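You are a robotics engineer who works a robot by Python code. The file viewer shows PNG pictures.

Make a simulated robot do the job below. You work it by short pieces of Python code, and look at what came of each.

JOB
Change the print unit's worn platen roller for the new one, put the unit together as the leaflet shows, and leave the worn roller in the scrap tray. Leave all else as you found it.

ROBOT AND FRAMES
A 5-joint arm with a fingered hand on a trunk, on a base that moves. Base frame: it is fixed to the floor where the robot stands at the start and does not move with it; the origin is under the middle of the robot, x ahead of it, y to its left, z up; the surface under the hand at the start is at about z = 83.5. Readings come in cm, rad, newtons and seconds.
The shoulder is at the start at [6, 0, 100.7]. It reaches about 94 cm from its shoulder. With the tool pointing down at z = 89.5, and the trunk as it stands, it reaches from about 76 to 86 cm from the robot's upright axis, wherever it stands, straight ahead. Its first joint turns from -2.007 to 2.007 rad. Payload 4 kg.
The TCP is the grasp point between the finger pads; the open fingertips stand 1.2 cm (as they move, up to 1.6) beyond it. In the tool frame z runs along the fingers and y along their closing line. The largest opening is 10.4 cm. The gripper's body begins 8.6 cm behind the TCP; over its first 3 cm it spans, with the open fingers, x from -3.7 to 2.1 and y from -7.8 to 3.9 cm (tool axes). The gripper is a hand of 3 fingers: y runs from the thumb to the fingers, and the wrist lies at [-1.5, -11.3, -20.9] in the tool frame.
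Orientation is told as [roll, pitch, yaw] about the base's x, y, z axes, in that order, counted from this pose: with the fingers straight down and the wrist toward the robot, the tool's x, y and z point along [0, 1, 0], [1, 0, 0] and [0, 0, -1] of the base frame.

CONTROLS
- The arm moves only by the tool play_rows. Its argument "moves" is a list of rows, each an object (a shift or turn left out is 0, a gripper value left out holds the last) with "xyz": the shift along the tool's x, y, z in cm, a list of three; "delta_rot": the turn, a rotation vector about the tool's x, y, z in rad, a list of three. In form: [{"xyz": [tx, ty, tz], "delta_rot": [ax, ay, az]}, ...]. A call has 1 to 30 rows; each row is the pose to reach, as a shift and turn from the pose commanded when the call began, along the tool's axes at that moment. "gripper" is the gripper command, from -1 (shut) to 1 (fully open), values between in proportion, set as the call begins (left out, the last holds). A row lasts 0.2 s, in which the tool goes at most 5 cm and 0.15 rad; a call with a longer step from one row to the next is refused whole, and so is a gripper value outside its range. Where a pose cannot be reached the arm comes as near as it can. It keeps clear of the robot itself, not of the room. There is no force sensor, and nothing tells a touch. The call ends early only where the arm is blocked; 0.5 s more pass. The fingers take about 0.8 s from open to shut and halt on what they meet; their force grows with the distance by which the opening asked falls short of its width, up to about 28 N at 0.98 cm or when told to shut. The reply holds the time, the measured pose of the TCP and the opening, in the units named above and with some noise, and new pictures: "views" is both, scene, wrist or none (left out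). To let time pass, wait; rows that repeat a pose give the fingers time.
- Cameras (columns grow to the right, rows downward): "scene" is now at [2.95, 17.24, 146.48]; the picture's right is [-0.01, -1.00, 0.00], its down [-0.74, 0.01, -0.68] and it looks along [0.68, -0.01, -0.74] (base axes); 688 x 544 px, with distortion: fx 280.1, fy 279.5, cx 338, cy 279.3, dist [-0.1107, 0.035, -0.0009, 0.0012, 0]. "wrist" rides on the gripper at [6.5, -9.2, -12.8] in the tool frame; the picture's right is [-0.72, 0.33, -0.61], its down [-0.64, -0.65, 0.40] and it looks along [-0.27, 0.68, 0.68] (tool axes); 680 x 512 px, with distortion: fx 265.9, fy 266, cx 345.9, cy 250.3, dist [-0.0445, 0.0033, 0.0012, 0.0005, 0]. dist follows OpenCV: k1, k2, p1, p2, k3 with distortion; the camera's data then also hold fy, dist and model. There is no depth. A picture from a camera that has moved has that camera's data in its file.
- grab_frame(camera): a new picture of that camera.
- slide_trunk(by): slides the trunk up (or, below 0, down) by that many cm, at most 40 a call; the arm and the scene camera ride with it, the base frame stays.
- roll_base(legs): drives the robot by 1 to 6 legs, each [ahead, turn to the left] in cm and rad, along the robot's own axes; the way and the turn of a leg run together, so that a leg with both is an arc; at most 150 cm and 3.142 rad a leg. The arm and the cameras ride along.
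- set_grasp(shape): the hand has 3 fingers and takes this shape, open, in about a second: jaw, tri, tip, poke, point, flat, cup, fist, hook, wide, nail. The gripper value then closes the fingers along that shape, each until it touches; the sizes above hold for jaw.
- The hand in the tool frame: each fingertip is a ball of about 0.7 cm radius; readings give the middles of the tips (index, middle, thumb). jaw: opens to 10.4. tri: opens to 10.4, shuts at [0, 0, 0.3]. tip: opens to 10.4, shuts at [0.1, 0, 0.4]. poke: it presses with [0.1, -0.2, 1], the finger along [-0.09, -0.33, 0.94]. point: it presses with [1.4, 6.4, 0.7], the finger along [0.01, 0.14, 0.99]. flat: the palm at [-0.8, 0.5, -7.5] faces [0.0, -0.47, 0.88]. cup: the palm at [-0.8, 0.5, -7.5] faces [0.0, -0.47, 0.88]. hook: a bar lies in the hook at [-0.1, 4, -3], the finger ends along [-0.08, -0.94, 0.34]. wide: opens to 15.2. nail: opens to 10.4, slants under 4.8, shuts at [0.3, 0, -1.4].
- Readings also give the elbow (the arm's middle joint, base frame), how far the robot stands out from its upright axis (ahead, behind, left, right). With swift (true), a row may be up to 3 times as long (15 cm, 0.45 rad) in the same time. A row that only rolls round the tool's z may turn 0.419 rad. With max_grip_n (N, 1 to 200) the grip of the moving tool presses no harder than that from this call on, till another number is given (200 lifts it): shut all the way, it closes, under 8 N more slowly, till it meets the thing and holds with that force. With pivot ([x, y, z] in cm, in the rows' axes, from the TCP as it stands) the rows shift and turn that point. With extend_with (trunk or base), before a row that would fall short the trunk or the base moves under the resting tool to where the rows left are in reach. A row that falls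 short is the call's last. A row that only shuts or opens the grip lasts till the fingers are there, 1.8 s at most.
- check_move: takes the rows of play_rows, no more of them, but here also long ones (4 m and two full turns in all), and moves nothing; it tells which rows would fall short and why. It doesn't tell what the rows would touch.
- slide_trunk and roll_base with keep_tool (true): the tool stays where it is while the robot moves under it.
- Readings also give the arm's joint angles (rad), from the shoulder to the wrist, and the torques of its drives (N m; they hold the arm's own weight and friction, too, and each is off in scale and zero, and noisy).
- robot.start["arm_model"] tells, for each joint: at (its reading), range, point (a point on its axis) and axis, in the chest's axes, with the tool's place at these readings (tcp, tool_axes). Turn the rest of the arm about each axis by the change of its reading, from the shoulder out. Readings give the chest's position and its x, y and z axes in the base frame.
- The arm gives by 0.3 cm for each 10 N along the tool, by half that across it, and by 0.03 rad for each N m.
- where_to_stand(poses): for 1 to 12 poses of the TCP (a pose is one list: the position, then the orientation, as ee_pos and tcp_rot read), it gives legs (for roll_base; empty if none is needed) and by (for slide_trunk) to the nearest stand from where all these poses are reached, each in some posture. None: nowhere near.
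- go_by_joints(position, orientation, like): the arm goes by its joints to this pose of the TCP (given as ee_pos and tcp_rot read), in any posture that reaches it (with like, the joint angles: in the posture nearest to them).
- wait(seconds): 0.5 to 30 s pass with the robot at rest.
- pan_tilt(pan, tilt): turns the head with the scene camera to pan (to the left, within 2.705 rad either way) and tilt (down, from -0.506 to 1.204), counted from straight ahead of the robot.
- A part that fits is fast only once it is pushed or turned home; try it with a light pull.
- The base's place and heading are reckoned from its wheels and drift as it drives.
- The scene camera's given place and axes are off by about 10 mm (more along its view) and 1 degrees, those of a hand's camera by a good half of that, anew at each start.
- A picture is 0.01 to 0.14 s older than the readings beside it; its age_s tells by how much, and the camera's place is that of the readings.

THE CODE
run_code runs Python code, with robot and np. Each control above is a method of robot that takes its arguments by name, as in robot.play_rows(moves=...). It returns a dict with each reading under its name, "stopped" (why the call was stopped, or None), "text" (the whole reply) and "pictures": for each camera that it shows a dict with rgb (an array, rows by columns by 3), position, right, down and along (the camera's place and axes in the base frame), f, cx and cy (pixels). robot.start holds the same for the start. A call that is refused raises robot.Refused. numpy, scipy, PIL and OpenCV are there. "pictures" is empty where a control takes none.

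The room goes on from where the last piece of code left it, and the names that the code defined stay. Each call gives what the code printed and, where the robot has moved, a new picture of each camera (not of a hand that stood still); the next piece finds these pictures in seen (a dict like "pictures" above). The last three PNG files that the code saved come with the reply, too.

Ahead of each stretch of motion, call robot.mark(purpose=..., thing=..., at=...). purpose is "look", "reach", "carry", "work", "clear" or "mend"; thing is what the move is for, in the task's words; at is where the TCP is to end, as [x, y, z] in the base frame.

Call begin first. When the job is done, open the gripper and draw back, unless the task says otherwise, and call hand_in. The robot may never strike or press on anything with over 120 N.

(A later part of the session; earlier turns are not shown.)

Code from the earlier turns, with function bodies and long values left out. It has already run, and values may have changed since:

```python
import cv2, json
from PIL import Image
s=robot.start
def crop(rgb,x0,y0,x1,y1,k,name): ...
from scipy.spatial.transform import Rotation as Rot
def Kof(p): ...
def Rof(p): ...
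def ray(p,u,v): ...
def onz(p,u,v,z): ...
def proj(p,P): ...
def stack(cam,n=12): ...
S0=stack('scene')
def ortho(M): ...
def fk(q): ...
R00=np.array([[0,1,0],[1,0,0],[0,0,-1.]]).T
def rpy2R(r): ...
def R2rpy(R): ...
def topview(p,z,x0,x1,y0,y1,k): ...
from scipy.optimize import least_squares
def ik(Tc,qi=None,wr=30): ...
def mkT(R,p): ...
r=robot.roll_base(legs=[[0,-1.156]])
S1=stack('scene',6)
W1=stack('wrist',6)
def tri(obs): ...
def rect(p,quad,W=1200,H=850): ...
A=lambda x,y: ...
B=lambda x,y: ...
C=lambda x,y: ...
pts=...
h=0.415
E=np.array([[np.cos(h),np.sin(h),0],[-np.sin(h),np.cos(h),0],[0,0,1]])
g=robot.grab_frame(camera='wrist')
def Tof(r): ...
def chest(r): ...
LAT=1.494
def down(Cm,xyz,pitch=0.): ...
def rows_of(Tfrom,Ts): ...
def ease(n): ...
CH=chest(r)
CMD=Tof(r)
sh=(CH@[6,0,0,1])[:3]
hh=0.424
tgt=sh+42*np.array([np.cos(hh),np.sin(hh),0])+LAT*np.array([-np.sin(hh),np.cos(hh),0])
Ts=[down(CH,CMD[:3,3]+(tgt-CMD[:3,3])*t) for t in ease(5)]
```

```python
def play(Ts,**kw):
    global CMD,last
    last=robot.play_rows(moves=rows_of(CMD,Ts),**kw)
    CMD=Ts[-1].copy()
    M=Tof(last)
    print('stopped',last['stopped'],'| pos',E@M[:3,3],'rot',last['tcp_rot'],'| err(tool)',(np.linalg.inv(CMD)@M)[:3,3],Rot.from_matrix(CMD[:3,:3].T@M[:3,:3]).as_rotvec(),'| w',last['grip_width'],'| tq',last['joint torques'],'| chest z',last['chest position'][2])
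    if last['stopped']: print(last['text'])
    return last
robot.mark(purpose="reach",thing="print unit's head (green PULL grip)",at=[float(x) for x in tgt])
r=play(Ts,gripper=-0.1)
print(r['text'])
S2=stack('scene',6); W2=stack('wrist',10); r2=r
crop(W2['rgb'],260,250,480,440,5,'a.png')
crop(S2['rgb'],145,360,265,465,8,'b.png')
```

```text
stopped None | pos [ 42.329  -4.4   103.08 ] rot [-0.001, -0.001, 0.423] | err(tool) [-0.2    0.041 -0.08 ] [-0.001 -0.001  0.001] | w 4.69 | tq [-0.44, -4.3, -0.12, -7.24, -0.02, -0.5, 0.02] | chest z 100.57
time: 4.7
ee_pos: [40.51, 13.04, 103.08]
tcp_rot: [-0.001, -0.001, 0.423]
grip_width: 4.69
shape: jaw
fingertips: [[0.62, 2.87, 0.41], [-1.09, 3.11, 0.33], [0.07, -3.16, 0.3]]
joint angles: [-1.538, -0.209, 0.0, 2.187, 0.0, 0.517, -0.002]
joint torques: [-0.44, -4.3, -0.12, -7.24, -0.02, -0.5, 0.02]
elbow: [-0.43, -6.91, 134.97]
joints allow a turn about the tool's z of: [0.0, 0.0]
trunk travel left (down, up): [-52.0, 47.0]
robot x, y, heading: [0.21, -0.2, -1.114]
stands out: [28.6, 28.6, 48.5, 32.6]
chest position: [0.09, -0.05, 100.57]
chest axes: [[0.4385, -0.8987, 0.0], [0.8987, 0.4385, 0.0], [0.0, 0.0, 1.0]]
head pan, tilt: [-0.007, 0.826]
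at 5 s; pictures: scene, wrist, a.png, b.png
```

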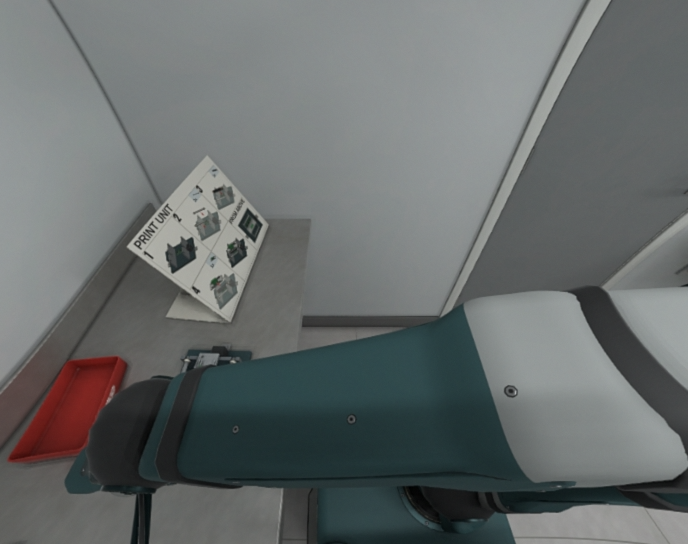

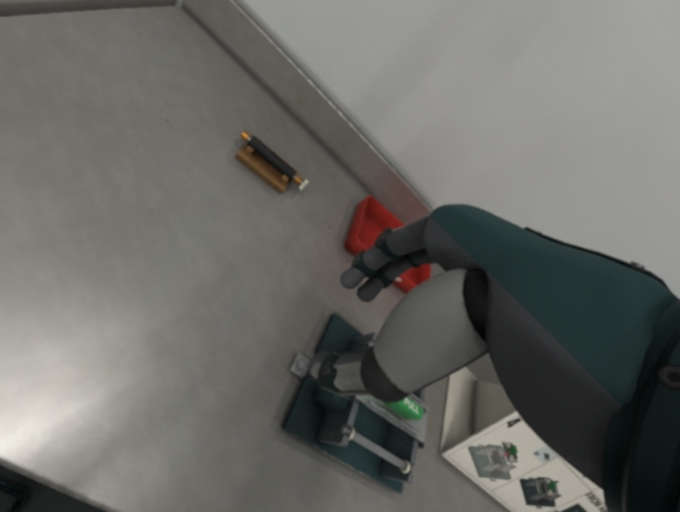

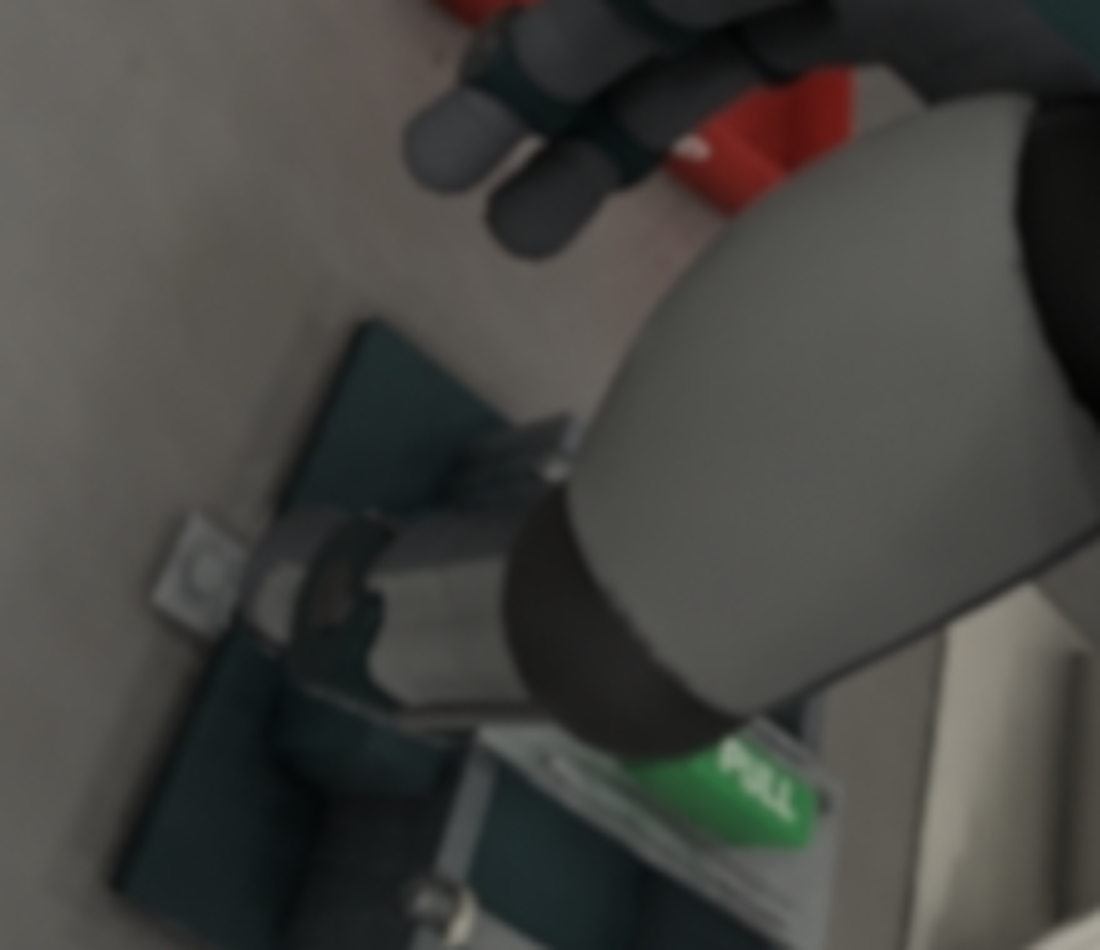

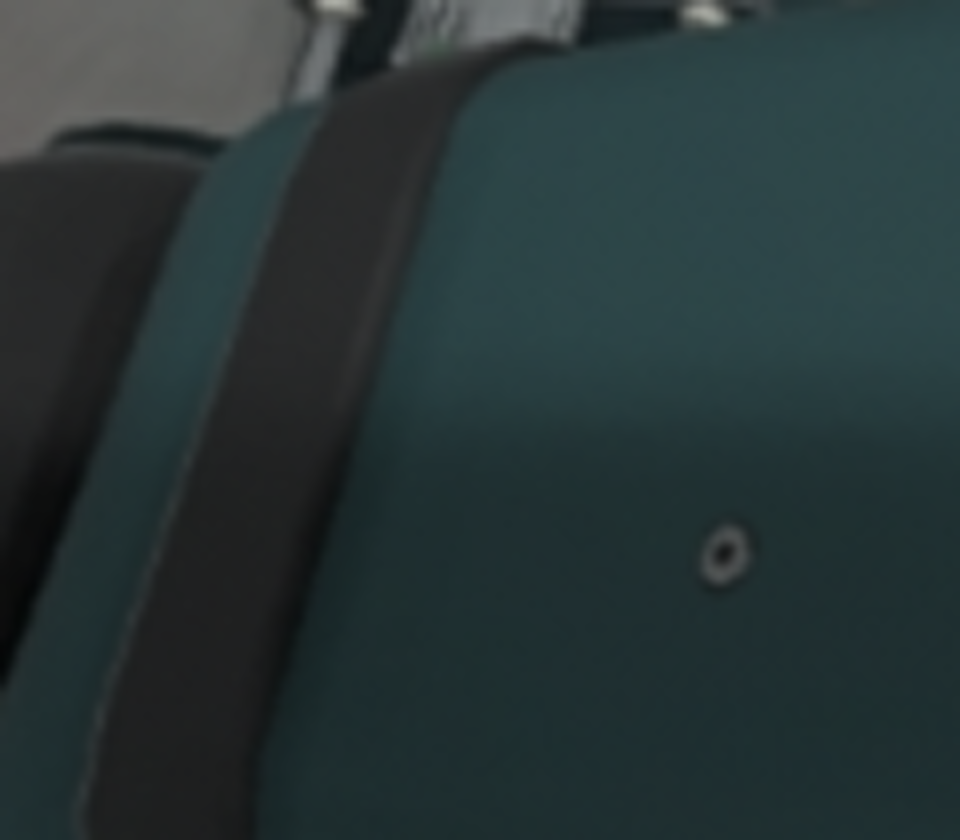

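```python
def camT(p): return mkT(ortho(Rof(p)),p['position'])
def show(p,x0,y0,x1,y1,k,name,pts=(),gain=1.,gamma=1.,lines=()):
    im=cv2.resize(p['rgb'][y0:y1,x0:x1],None,fx=k,fy=k,interpolation=cv2.INTER_CUBIC).astype(float)
    im=np.ascontiguousarray(np.clip(255*(im*gain/255)**gamma,0,255).astype(np.uint8))
    f=lambda u,v:(int(round((u-x0+.5)*k-.5)),int(round((v-y0+.5)*k-.5)))
    st=10 if k>=6 else 20
    for u in range((x0//st+1)*st,x1,st):
        X=f(u,0)[0]; cv2.line(im,(X,0),(X,8),(255,255,0),1); cv2.putText(im,str(u),(X-14,22),0,.42,(255,255,0),1)
    for v in range((y0//st+1)*st,y1,st):
        Y=f(0,v)[1]; cv2.line(im,(0,Y),(8,Y),(255,255,0),1); cv2.putText(im,str(v),(10,Y+4),0,.42,(255,255,0),1)
    for u,v in pts: cv2.drawMarker(im,f(u,v),(255,0,0),cv2.MARKER_CROSS,9,1)
    for L in lines: cv2.polylines(im,[np.array([f(u,v) for u,v in L],np.int32)],False,(0,255,255),1,cv2.LINE_AA)
    Image.fromarray(im).save(name)
Xn=np.linalg.inv(Tof(r2))@camT(W2); print(Xn)
T2=Tof(r2); tips=np.array(r2['fingertips'])@T2[:3,:3].T+T2[:3,3]
show(W2,270,250,430,440,6,'a.png',proj(W2,tips),gain=1.5)
show(W2,310,380,450,505,8,'b.png',gain=1.5)
show(W2,220,115,330,205,10,'c.png',gain=1.3)
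print(proj(W2,tips))
```

```text
[[ -0.719  -0.64   -0.27    6.442]
 [  0.326  -0.654   0.683  -9.331]
 [ -0.614   0.403   0.679 -12.906]
 [  0.      0.      0.      1.   ]]
[[345.789 266.057]
 [364.281 277.937]
 [319.109 345.739]]
at 5 s; pictures: a.png, b.png, c.png
```

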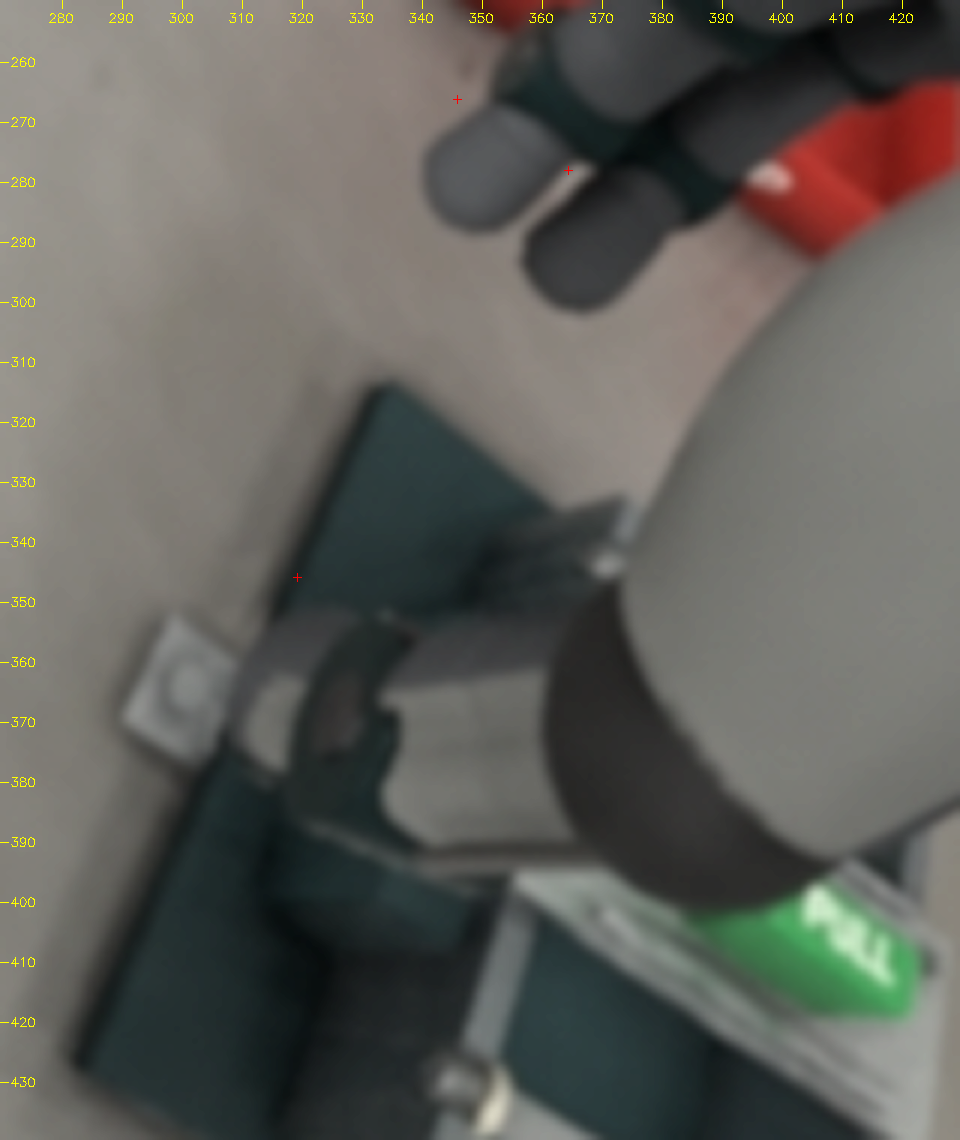

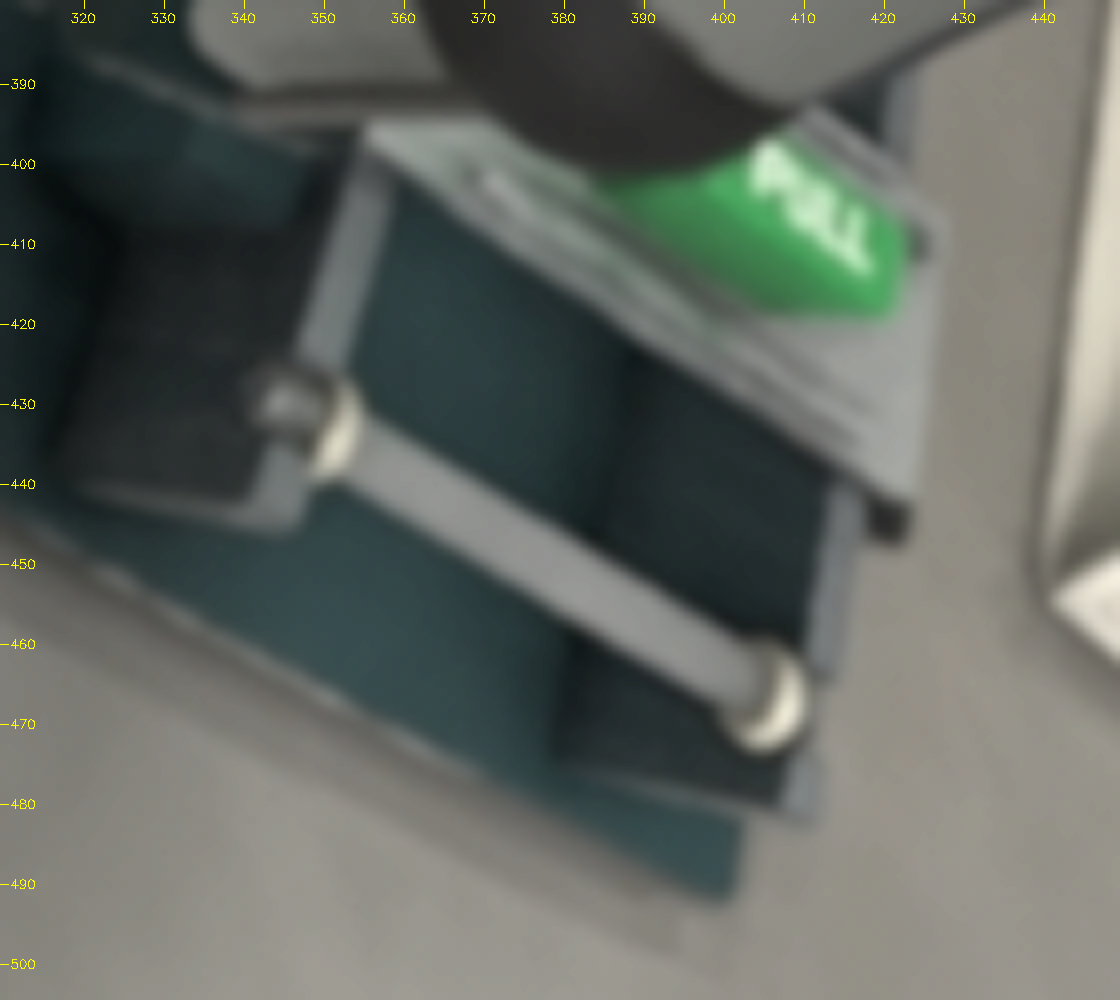

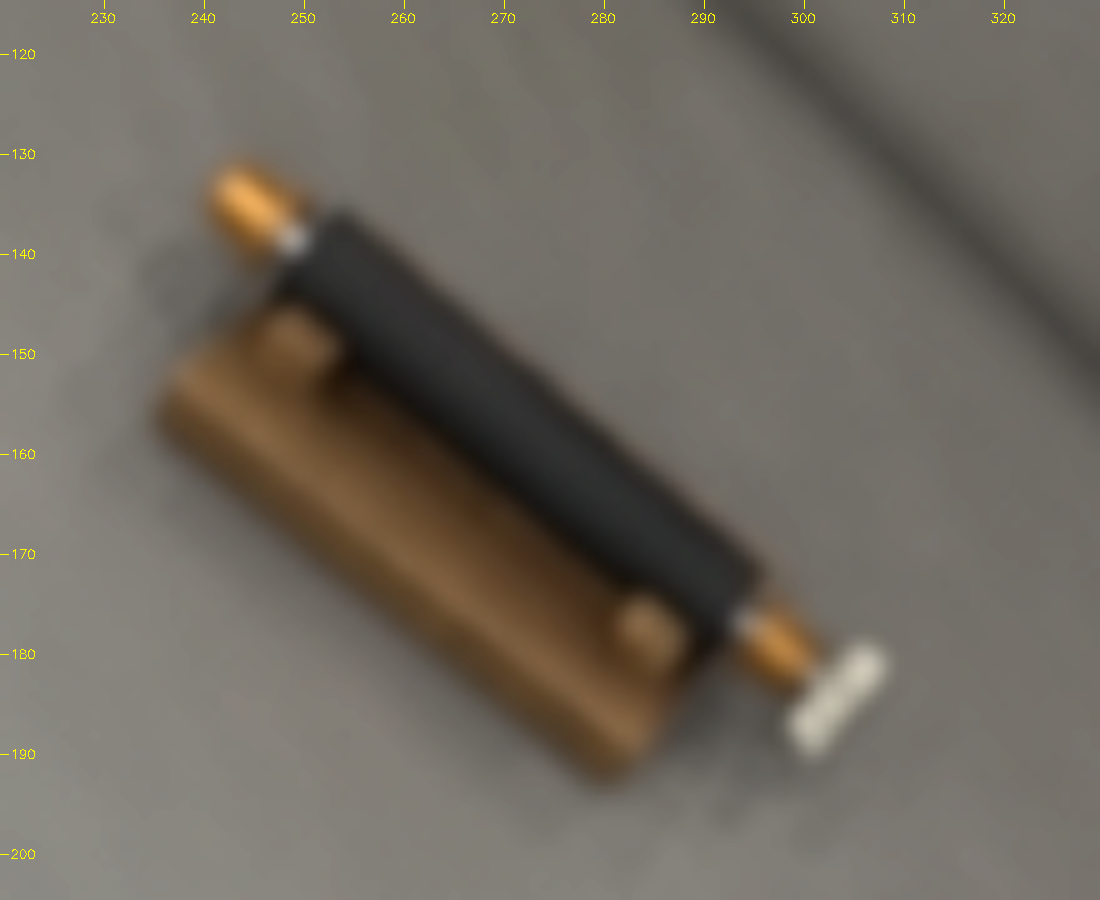

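```python
show(W1,65,15,200,110,9,'a.png',gain=1.3)
show(W1,245,85,375,205,8,'b.png',gain=1.5)
show(W2,425,390,625,512,6,'c.png',gain=1.2)
```

```text
at 5 s; pictures: a.png, b.png, c.png
```

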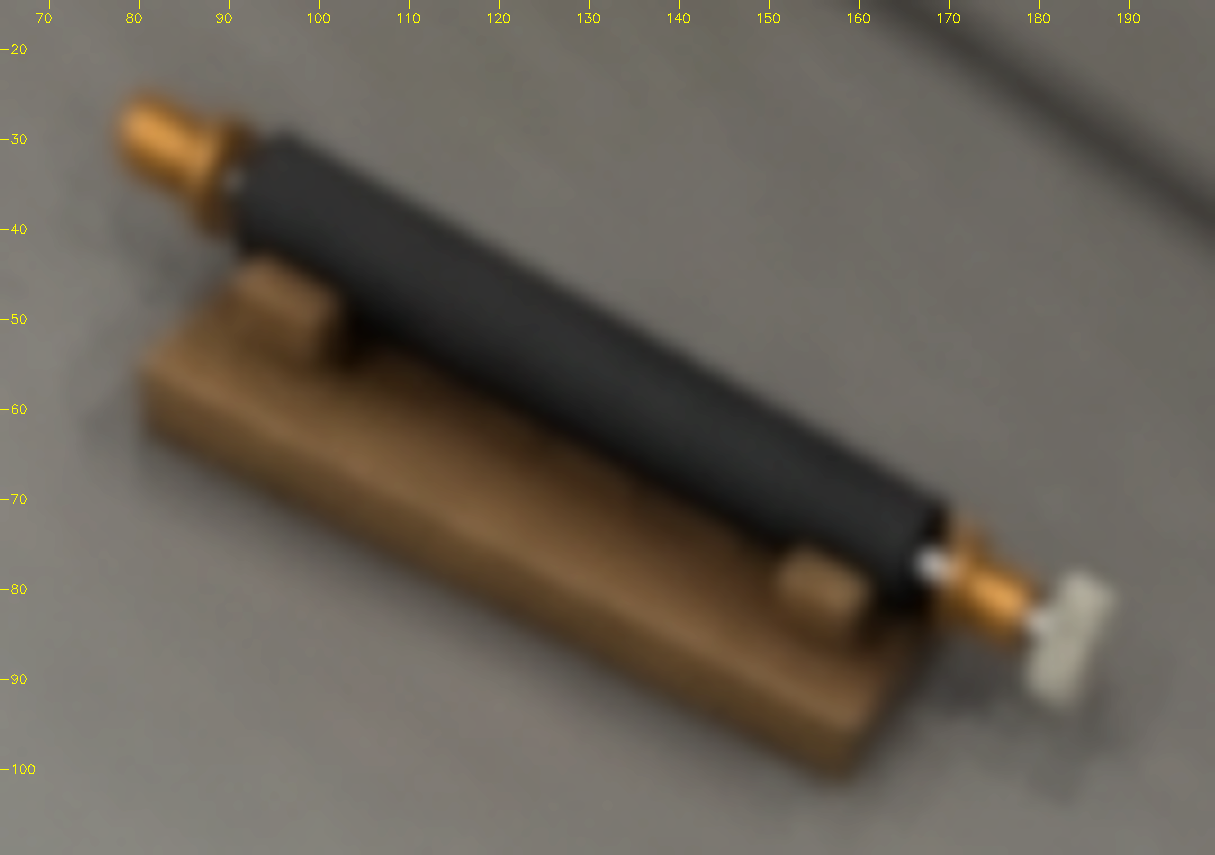

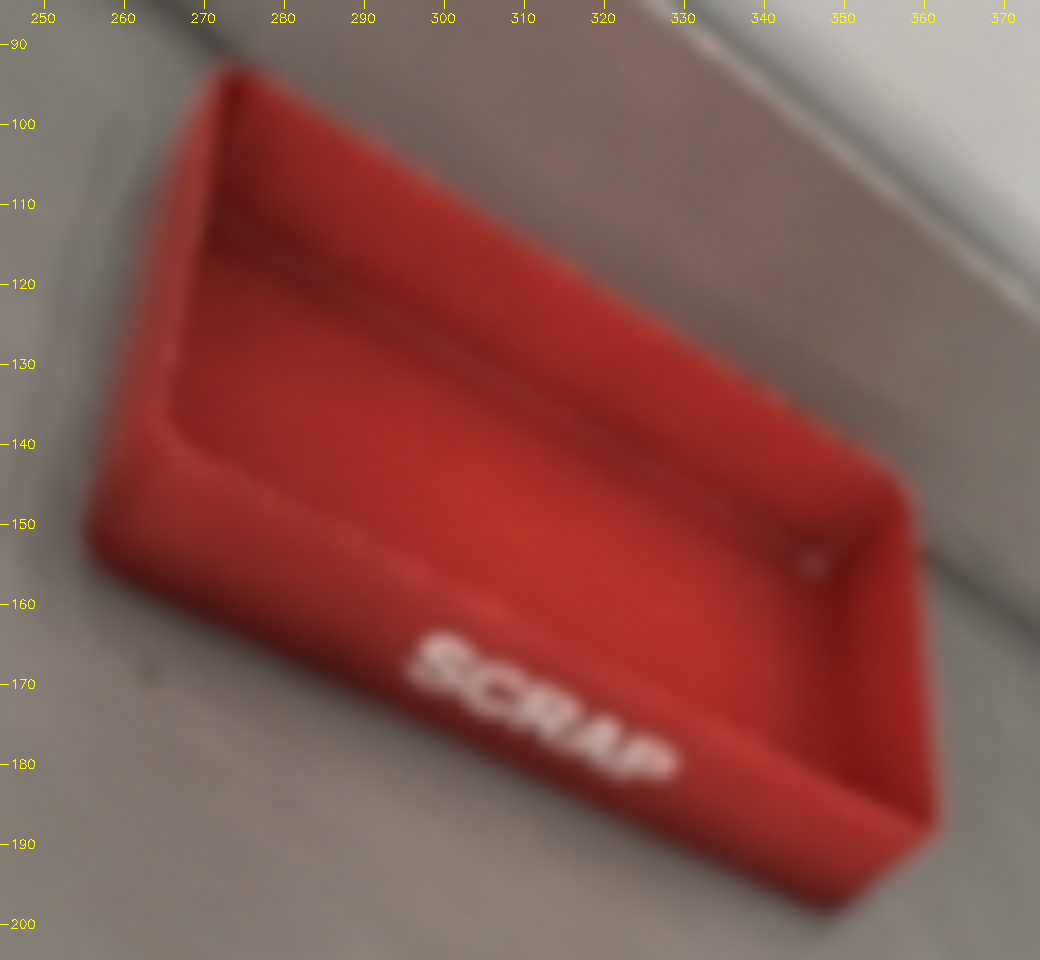

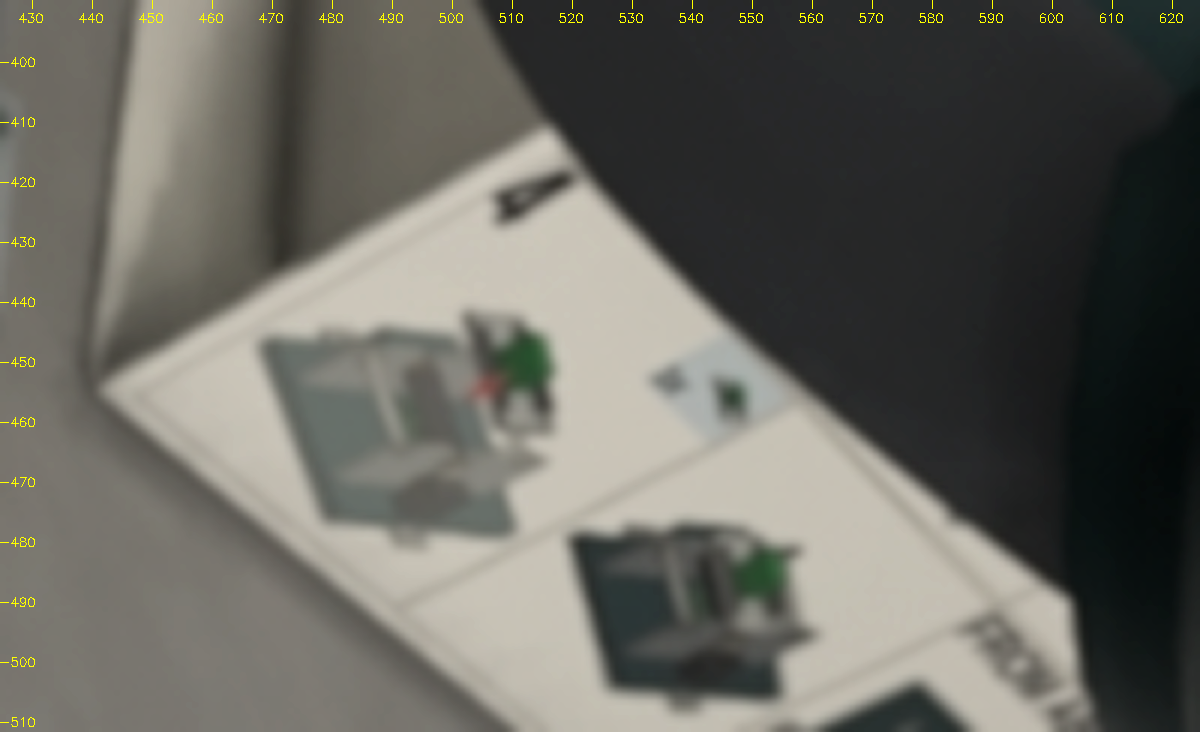

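```python
XN=mkT(ortho(Xn[:3,:3]),Xn[:3,3])     # nominal camera-in-tool
print(camT(W1)@np.linalg.inv(XN))
print(np.linalg.inv(Tof(s))@camT(s['pictures']['wrist']))
print(np.linalg.inv(Tof(r2))@camT(r2['pictures']['wrist']) if r2['pictures'] else None)
T1=camT(W1)@np.linalg.inv(XN)
tips1=np.array([[0.64, 5.8, 0.35], [-1.09, 5.92, 0.4], [0.04, -5.92, 0.19]])
uv=proj(W1,tips1@T1[:3,:3].T+T1[:3,3]);print(uv)
show(W1,340,220,410,290,12,'a.png',uv,gain=1.6)
show(W1,275,365,365,450,10,'b.png',uv,gain=1.6)
show(W2,330,185,440,300,9,'c.png',gain=1.5)
```

```text
[[ -0.09    0.996   0.001  40.897]
 [  0.996   0.09    0.009  -0.062]
 [  0.009   0.002  -1.    101.842]
 [  0.      0.      0.      1.   ]]
[[ -0.719  -0.641  -0.269   6.559]
 [  0.328  -0.654   0.682  -9.388]
 [ -0.613   0.403   0.68  -13.027]
 [  0.      0.      0.      1.   ]]
None
[[358.221 239.726]
 [373.387 253.009]
 [298.919 395.348]]
at 5 s; pictures: a.png, b.png, c.png
```

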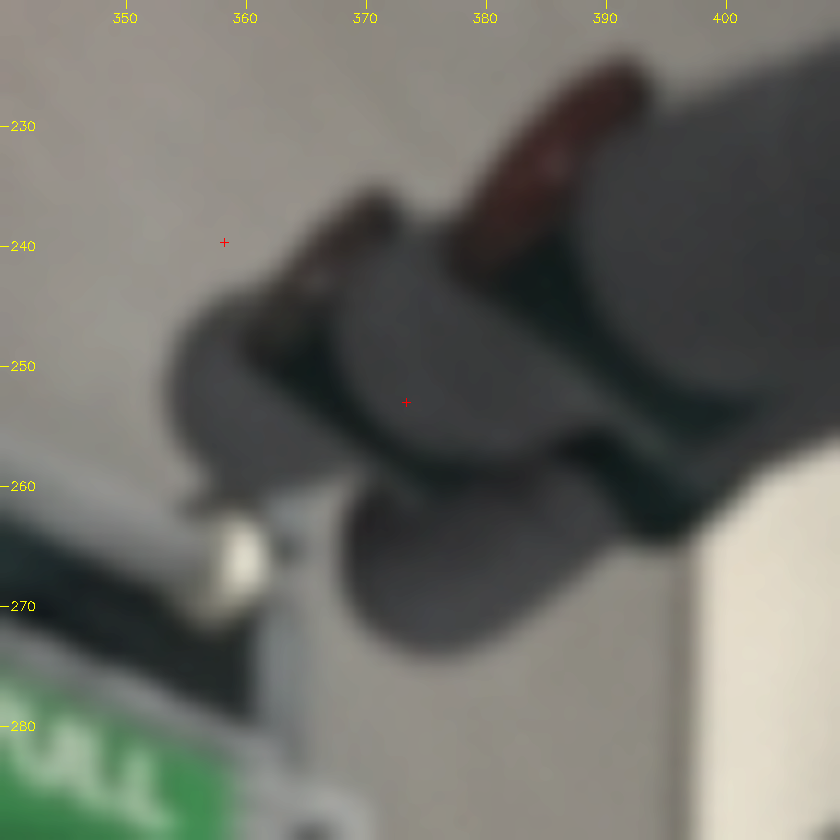

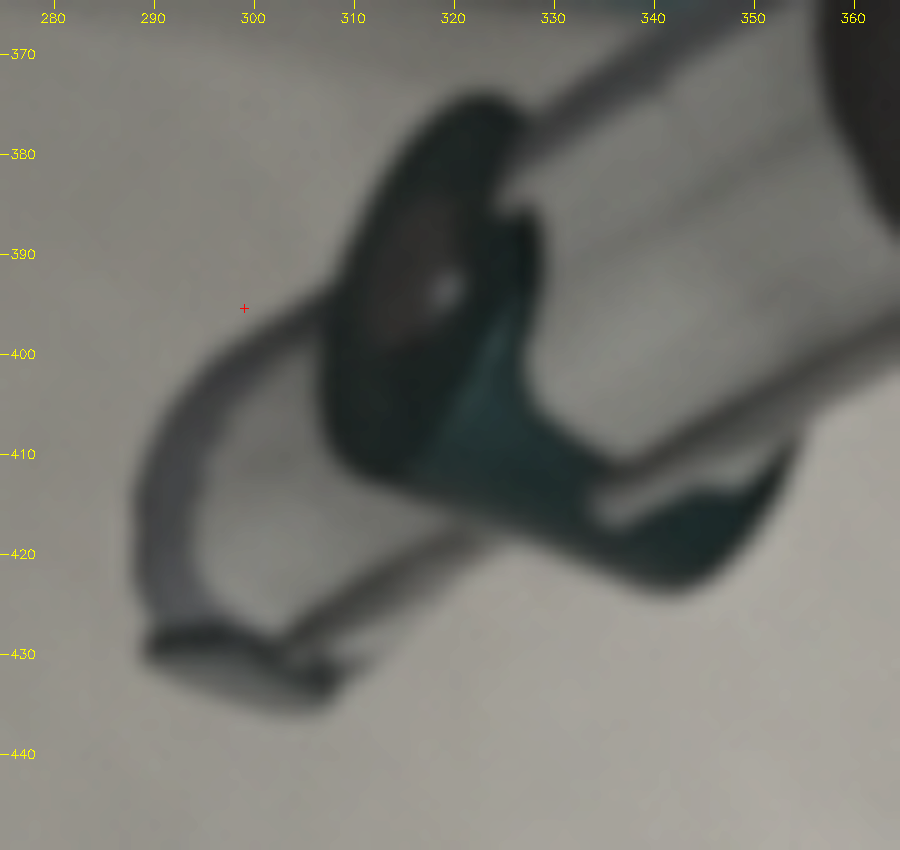

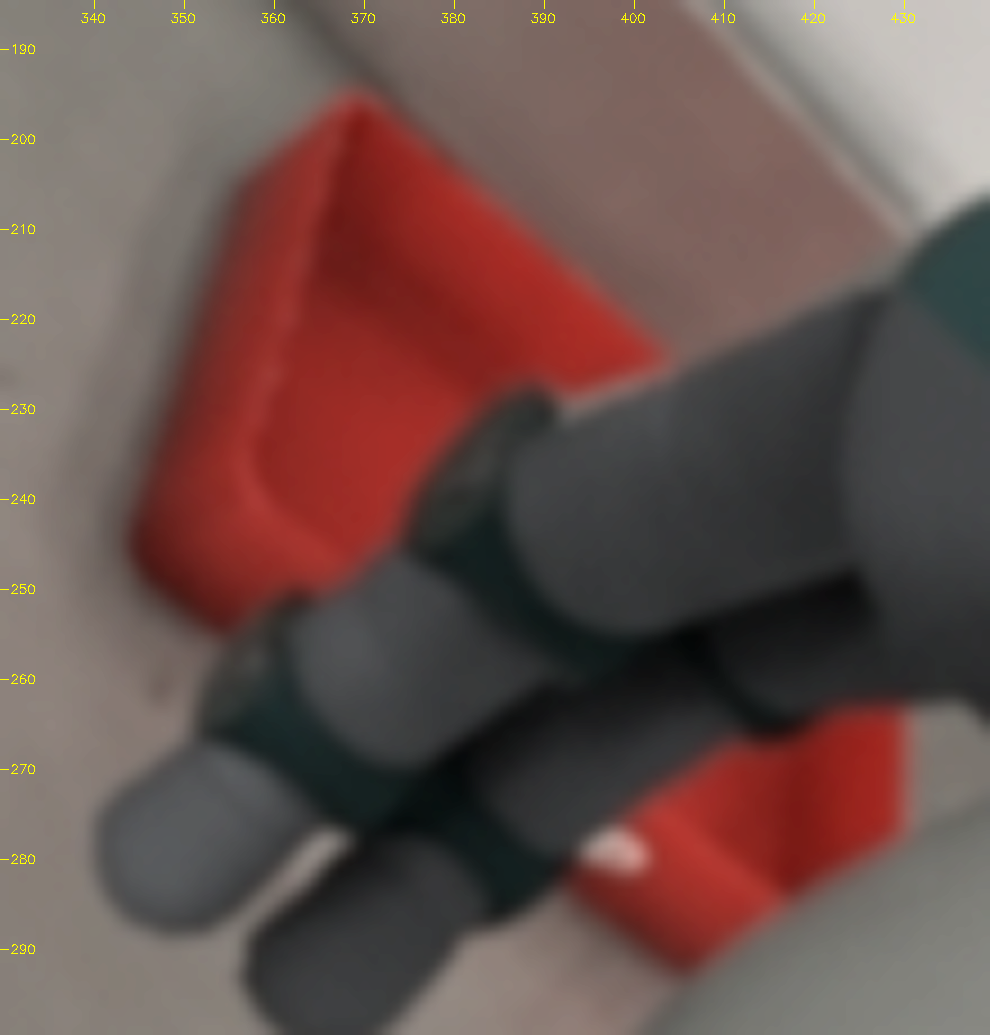

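```python
fr=[robot.grab_frame(camera='wrist')['pictures']['wrist'] for i in range(6)]
print(np.array([f['position'] for f in fr])); print(np.array([f['along'] for f in fr]))
XN[:3,3]=[6.5,-9.2,-12.8]
def se3(x): return mkT(Rot.from_rotvec(x[3:6]).as_matrix(),x[:3])
KW=Kof(W1); DW=np.array(W1['dist'],float)
def pj(Tc,P,K=KW,D=DW):
    P=np.atleast_2d(P); c=(P-Tc[:3,3])@Tc[:3,:3]
    x=c[:,0]/c[:,2];y=c[:,1]/c[:,2];r2_=x*x+y*y;f=1+D[0]*r2_+D[1]*r2_**2+D[4]*r2_**3
    xd=x*f+2*D[2]*x*y+D[3]*(r2_+2*x*x); yd=y*f+D[2]*(r2_+2*y*y)+2*D[3]*x*y
    return np.stack([K[0,0]*xd+K[0,2],K[1,1]*yd+K[1,2]],1)
Z=lambda x0,y0,k:(lambda x,y:(x0+(x+.5)/k-.5,y0+(y+.5)/k-.5))
a1=Z(200,210,6); b1=Z(65,15,9); c1=Z(245,85,8)
a2=Z(270,250,6); b2=Z(310,380,8); c2=Z(220,115,10); d2=Z(330,185,9)
V={'W1':W1,'W2':W2}; STAND={'W1':0,'W2':0}
OBS={
 'bolt':{'W1':a1(148,397),'W2':a2(187,690)},
 'tabBL':{'W1':a1(113,328),'W2':a2(174,615)},
 'tabFL':{'W1':a1(79,438),'W2':a2(119,715)},
 'baseBL':{'W1':a1(336,64),'W2':a2(388,378)},
 'baseFL':{'W1':a1(100,764),'W2':a2(78,1068)},
 'plateFL':{'W1':a1(497,462),'W2':b2(362,135)},
 'plateFR':{'W1':a1(1022,648),'W2':b2(918,500)},
 'plateBR':{'W1':a1(1027,459),'W2':b2(950,213)},
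 'holeR':{'W1':a1(995,482),'W2':b2(918,243)},
 'collarFR':{'W1':a1(930,795),'W2':b2(765,695)},
 'collarFL':{'W1':a1(520,678),'W2':b2(333,430)},
 'pull':{'W1':a1(868,438),'W2':b2(810,205)},
 'gear':{'W1':b1(1068,637),'W2':c2(836,700)},
 'bushL':{'W1':b1(165,140),'W2':c2(245,203)},
 'chockR':{'W1':b1(822,590),'W2':c2(650,632)},
 'chockL':{'W1':b1(288,293),'W2':c2(300,345)},
 'trayBL':{'W1':c1(228,60),'W2':d2(358,88)},
 'speck':{'W1':c1(148,670),'W2':d2(160,685)},
 'trayFRb':{'W1':c1(828,915),'W2':d2(690,978)},
}
TIP=[([0.62,2.87,0.41],(349.3,279.1),.5),([-1.09,3.11,0.33],(366,292.4),.5),([0.07,-3.16,0.3],(320.8,364.3),2),
     ([0.64,5.8,0.35],(361.5,252.0),.6),([-1.09,5.92,0.4],(376.2,266.1),.5),([0.04,-5.92,0.19],(303,415.5),2)]
ZP={'speck':(83.5,.3),'trayFRb':(83.5,.5)}
def toolT(p): return camT(p)@np.linalg.inv(XN)
def BA(verbose=True):
    global XC,PTS,DS,DV
    names=list(OBS); vs=list(V); ns=max(STAND.values())
    P0=[tri([(V[k],*uv) for k,uv in OBS[n].items()])[0] if len(OBS[n])>1 else onz(V[list(OBS[n])[0]],*list(OBS[n].values())[0],88) for n in names]
    TT={k:toolT(V[k]) for k in vs}
    def unpack(x):
        X=XN@se3(x[:6]); dv=x[6:6+6*len(vs)].reshape(-1,6); o=6+6*len(vs); ds=x[o:o+3*ns].reshape(-1,3); P=x[o+3*ns:].reshape(-1,3)
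        return X,dv,ds,P
    def f(x,rep=False):
        X,dv,ds,P=unpack(x); res=[x[:3]/.6,x[3:6]/.012,(dv/[.03,.03,.03,.001,.001,.001]).ravel(),(ds/[1,1,.02]).ravel()]
        Tc={k:(se3([*ds[STAND[k]-1][:2],0,0,0,ds[STAND[k]-1][2]]) if STAND[k] else np.eye(4))@TT[k]@se3(dv[i])@X for i,k in enumerate(vs)}
        for t,uv,sg in TIP:
            e=pj(X,np.array(t))[0]-uv; res.append(e/sg)
            if rep: print('tip',t,e)
        for n,p_ in zip(names,P):
            es=[pj(Tc[k],p_)[0]-uv for k,uv in OBS[n].items()]; res+= [e/.5 for e in es]
            if n in ZP: res.append([(p_[2]-ZP[n][0])/ZP[n][1]])
            if rep: print(f'{n:9s}',E@p_,np.round(np.concatenate(es),1))
        return np.concatenate(res)
    x0=np.r_[np.zeros(6+6*len(vs)+3*ns),np.ravel(P0)]
    R_=least_squares(f,x0,loss='soft_l1',f_scale=2,x_scale='jac'); XC,DV,DS,P=unpack(R_.x); PTS=dict(zip(names,P))
    sd=np.sqrt(np.diag(np.linalg.pinv(R_.jac.T@R_.jac)))
    print('mount',R_.x[:6],'sd',sd[:6],'stands',DS)
    if verbose: f(R_.x,True)
BA()
```

```text
[[ 29.34  15.09 115.97]
 [ 29.34  15.09 115.97]
 [ 29.34  15.09 115.97]
 [ 29.34  15.09 115.97]
 [ 29.34  15.09 115.97]
 [ 29.34  15.09 115.97]]
[[ 0.734  0.034 -0.678]
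 [ 0.734  0.034 -0.678]
 [ 0.734  0.034 -0.678]
 [ 0.734  0.034 -0.678]
 [ 0.734  0.034 -0.678]
 [ 0.734  0.034 -0.678]]
mount [-0.191 -1.019 -0.117 -0.005  0.001 -0.007] sd [0.108 0.152 0.135 0.007 0.005 0.003] stands []
tip [0.62, 2.87, 0.41] [-0.512  1.112]
tip [-1.09, 3.11, 0.33] [ 1.09  -0.647]
tip [0.07, -3.16, 0.3] [ 1.706 -0.755]
tip [0.64, 5.8, 0.35] [-0.384  0.511]
tip [-1.09, 5.92, 0.4] [-0.098 -0.568]
tip [0.04, -5.92, 0.19] [-0.278 -0.159]
bolt      [ 44.826 -11.391  84.663] [ 0.1 -0.1 -0.1  0.1]
tabBL     [ 45.907 -10.33   84.727] [ 0.2 -0.3 -0.3  0.2]
tabFL     [ 43.893 -10.589  83.9  ] [ 0.  -0.1 -0.1  0.1]
baseBL    [ 53.744 -12.559  84.922] [-0.1  0.1  0.1 -0.1]
baseFL    [ 38.095 -12.794  84.52 ] [-0.1  0.2  0.2 -0.2]
plateFL   [ 43.167 -16.283  90.737] [-0.  0.  0. -0.]
plateFR   [ 43.266 -28.34   90.99 ] [ 0.1 -0.1 -0.1  0.1]
plateBR   [ 47.633 -28.313  90.938] [-0.1  0.1  0.2 -0.1]
holeR     [ 46.625 -27.217  91.222] [ 0.2 -0.2 -0.2  0.2]
collarFR  [ 40.088 -27.045  89.814] [-0.1  0.2  0.2 -0.2]
collarFL  [ 40.007 -17.957  89.798] [ 0.1 -0.2 -0.2  0.2]
pull      [ 44.94  -22.187  93.457] [ 0.  -0.1 -0.1  0. ]
gear      [67.867  3.103 86.689] [-0.  0.  0. -0.]
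bushL     [67.023 14.594 86.506] [ 0. -0. -0.  0.]
chockR    [66.636  5.961 86.037] [ 0.1 -0.1 -0.2  0.1]
chockL    [65.865 12.498 86.255] [-0.1  0.2  0.2 -0.2]
trayBL    [77.594 -7.328 88.157] [ 0.2 -0.2 -0.3  0.2]
speck     [ 64.486 -11.165  83.802] [ 0.3  0.2 -0.3 -0.3]
trayFRb   [ 72.434 -29.5    80.87 ] [-1.5 -0.2  2.5  0.3]
at 5 s; pictures: none, as the robot has not moved
```

```python
def drive(legs):
    global CMD,CH,last
    Cold=chest(last)
    last=robot.roll_base(legs=legs)
    CH=chest(last); CMD=CH@np.linalg.inv(Cold)@CMD
    M=Tof(last)
    print('stopped',last['stopped'],'pos',E@M[:3,3],last['tcp_rot'],'base',last['robot x, y, heading'],'shoulder',E@(CH@[6,0,0,1])[:3],'err',(np.linalg.inv(CMD)@M)[:3,3],'w',last['grip_width'])
    return last
robot.mark(purpose="reach",thing="print unit's head (green PULL grip)",at=[48.5,-3.3,103])
r3=drive([[18.25,0]])
S3=stack('scene',10); W3=stack('wrist',10)
show(W3,225,235,425,415,6,'a.png',gain=1.5)
```

```text
stopped None pos [ 43.004 -22.313 103.08 ] [0.0, -0.001, 0.423] base [7.82, -15.61, -1.117] shoulder [  1.01  -24.087 100.688] err [-0.059  0.001  0.034] w 4.64
at 6 s; pictures: scene, wrist, a.png
```

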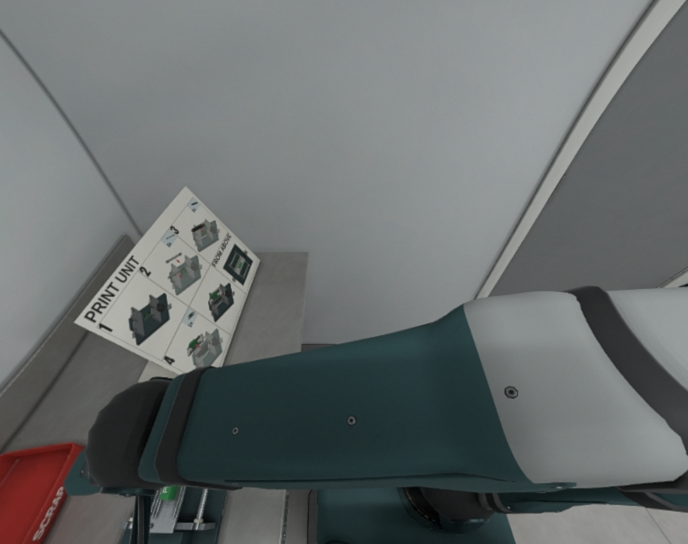

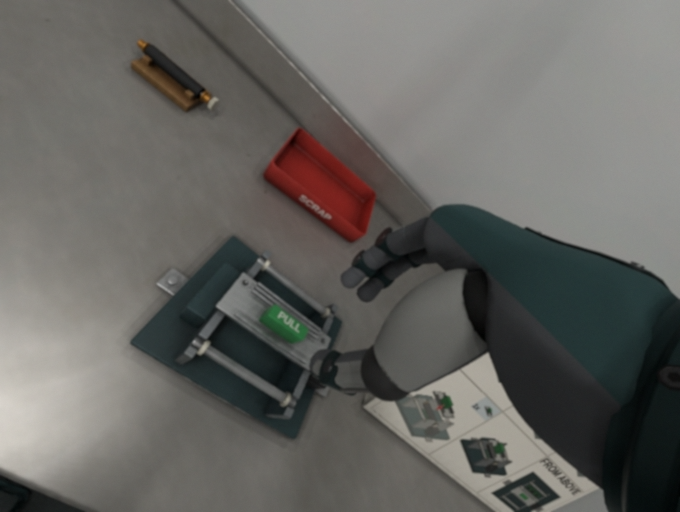

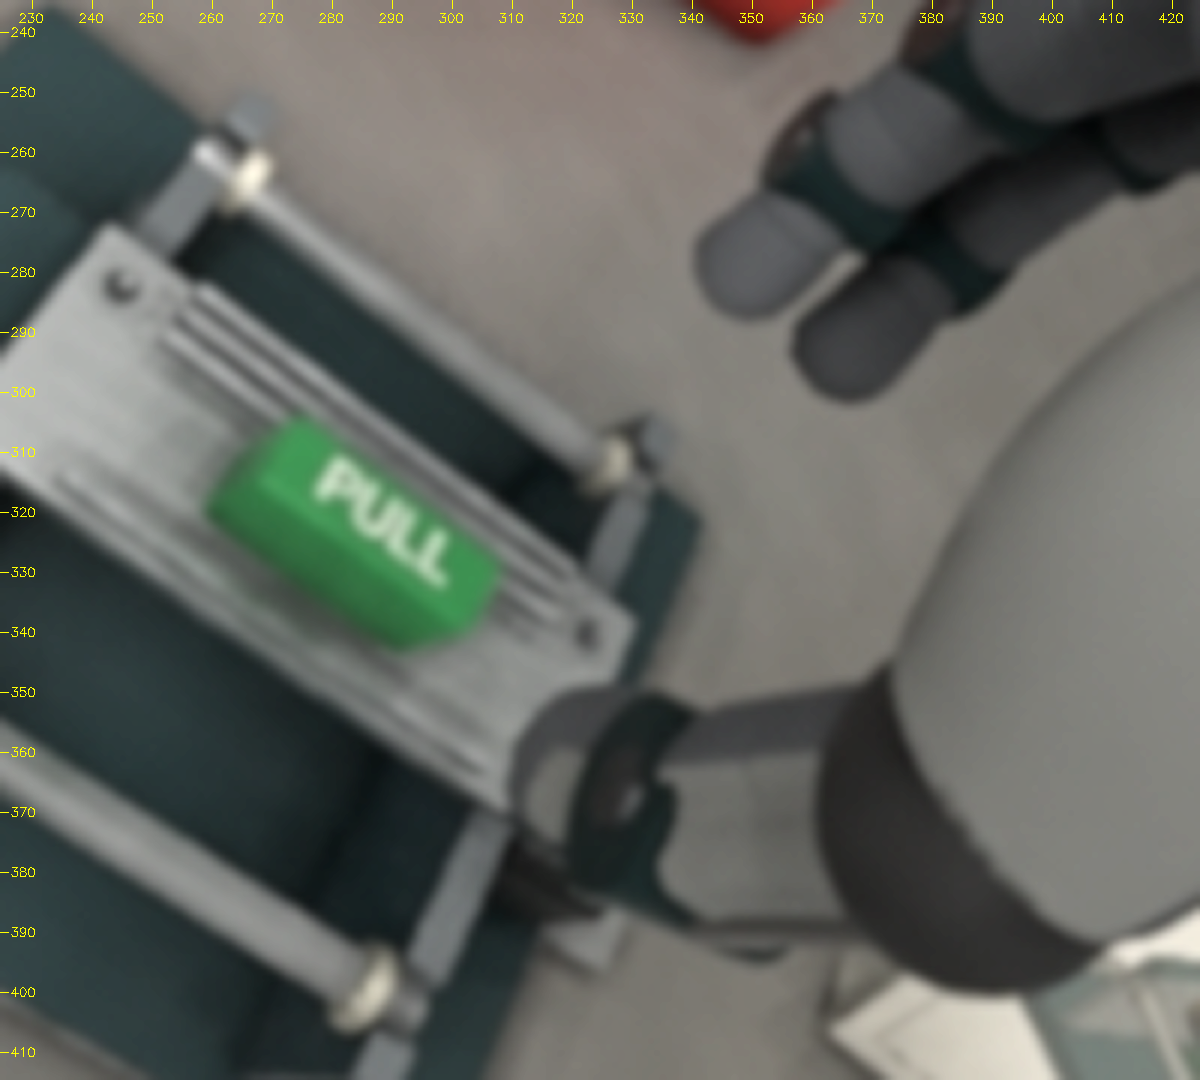

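```python
def cam(p):
    """wrist picture with the calibrated mount"""
    T=toolT(p)@XC; q=dict(p); q['position']=T[:3,3]; q['right'],q['down'],q['along']=T[:3,0],T[:3,1],T[:3,2]; return q
im=rect(S3,[(75,323),(186,186),(260,260),(206,398)],1400,1000)
im=np.clip((im.astype(float)-10)*1.45,0,255).astype(np.uint8)
im=cv2.addWeighted(im,1.9,cv2.GaussianBlur(im,(0,0),7),-.9,0)
Image.fromarray(im).save('a.png')
show(W3,120,225,280,385,7,'b.png',gain=1.5)
show(W3,230,340,350,450,8,'c.png',gain=1.5)
```

```text
at 6 s; pictures: a.png, b.png, c.png
```

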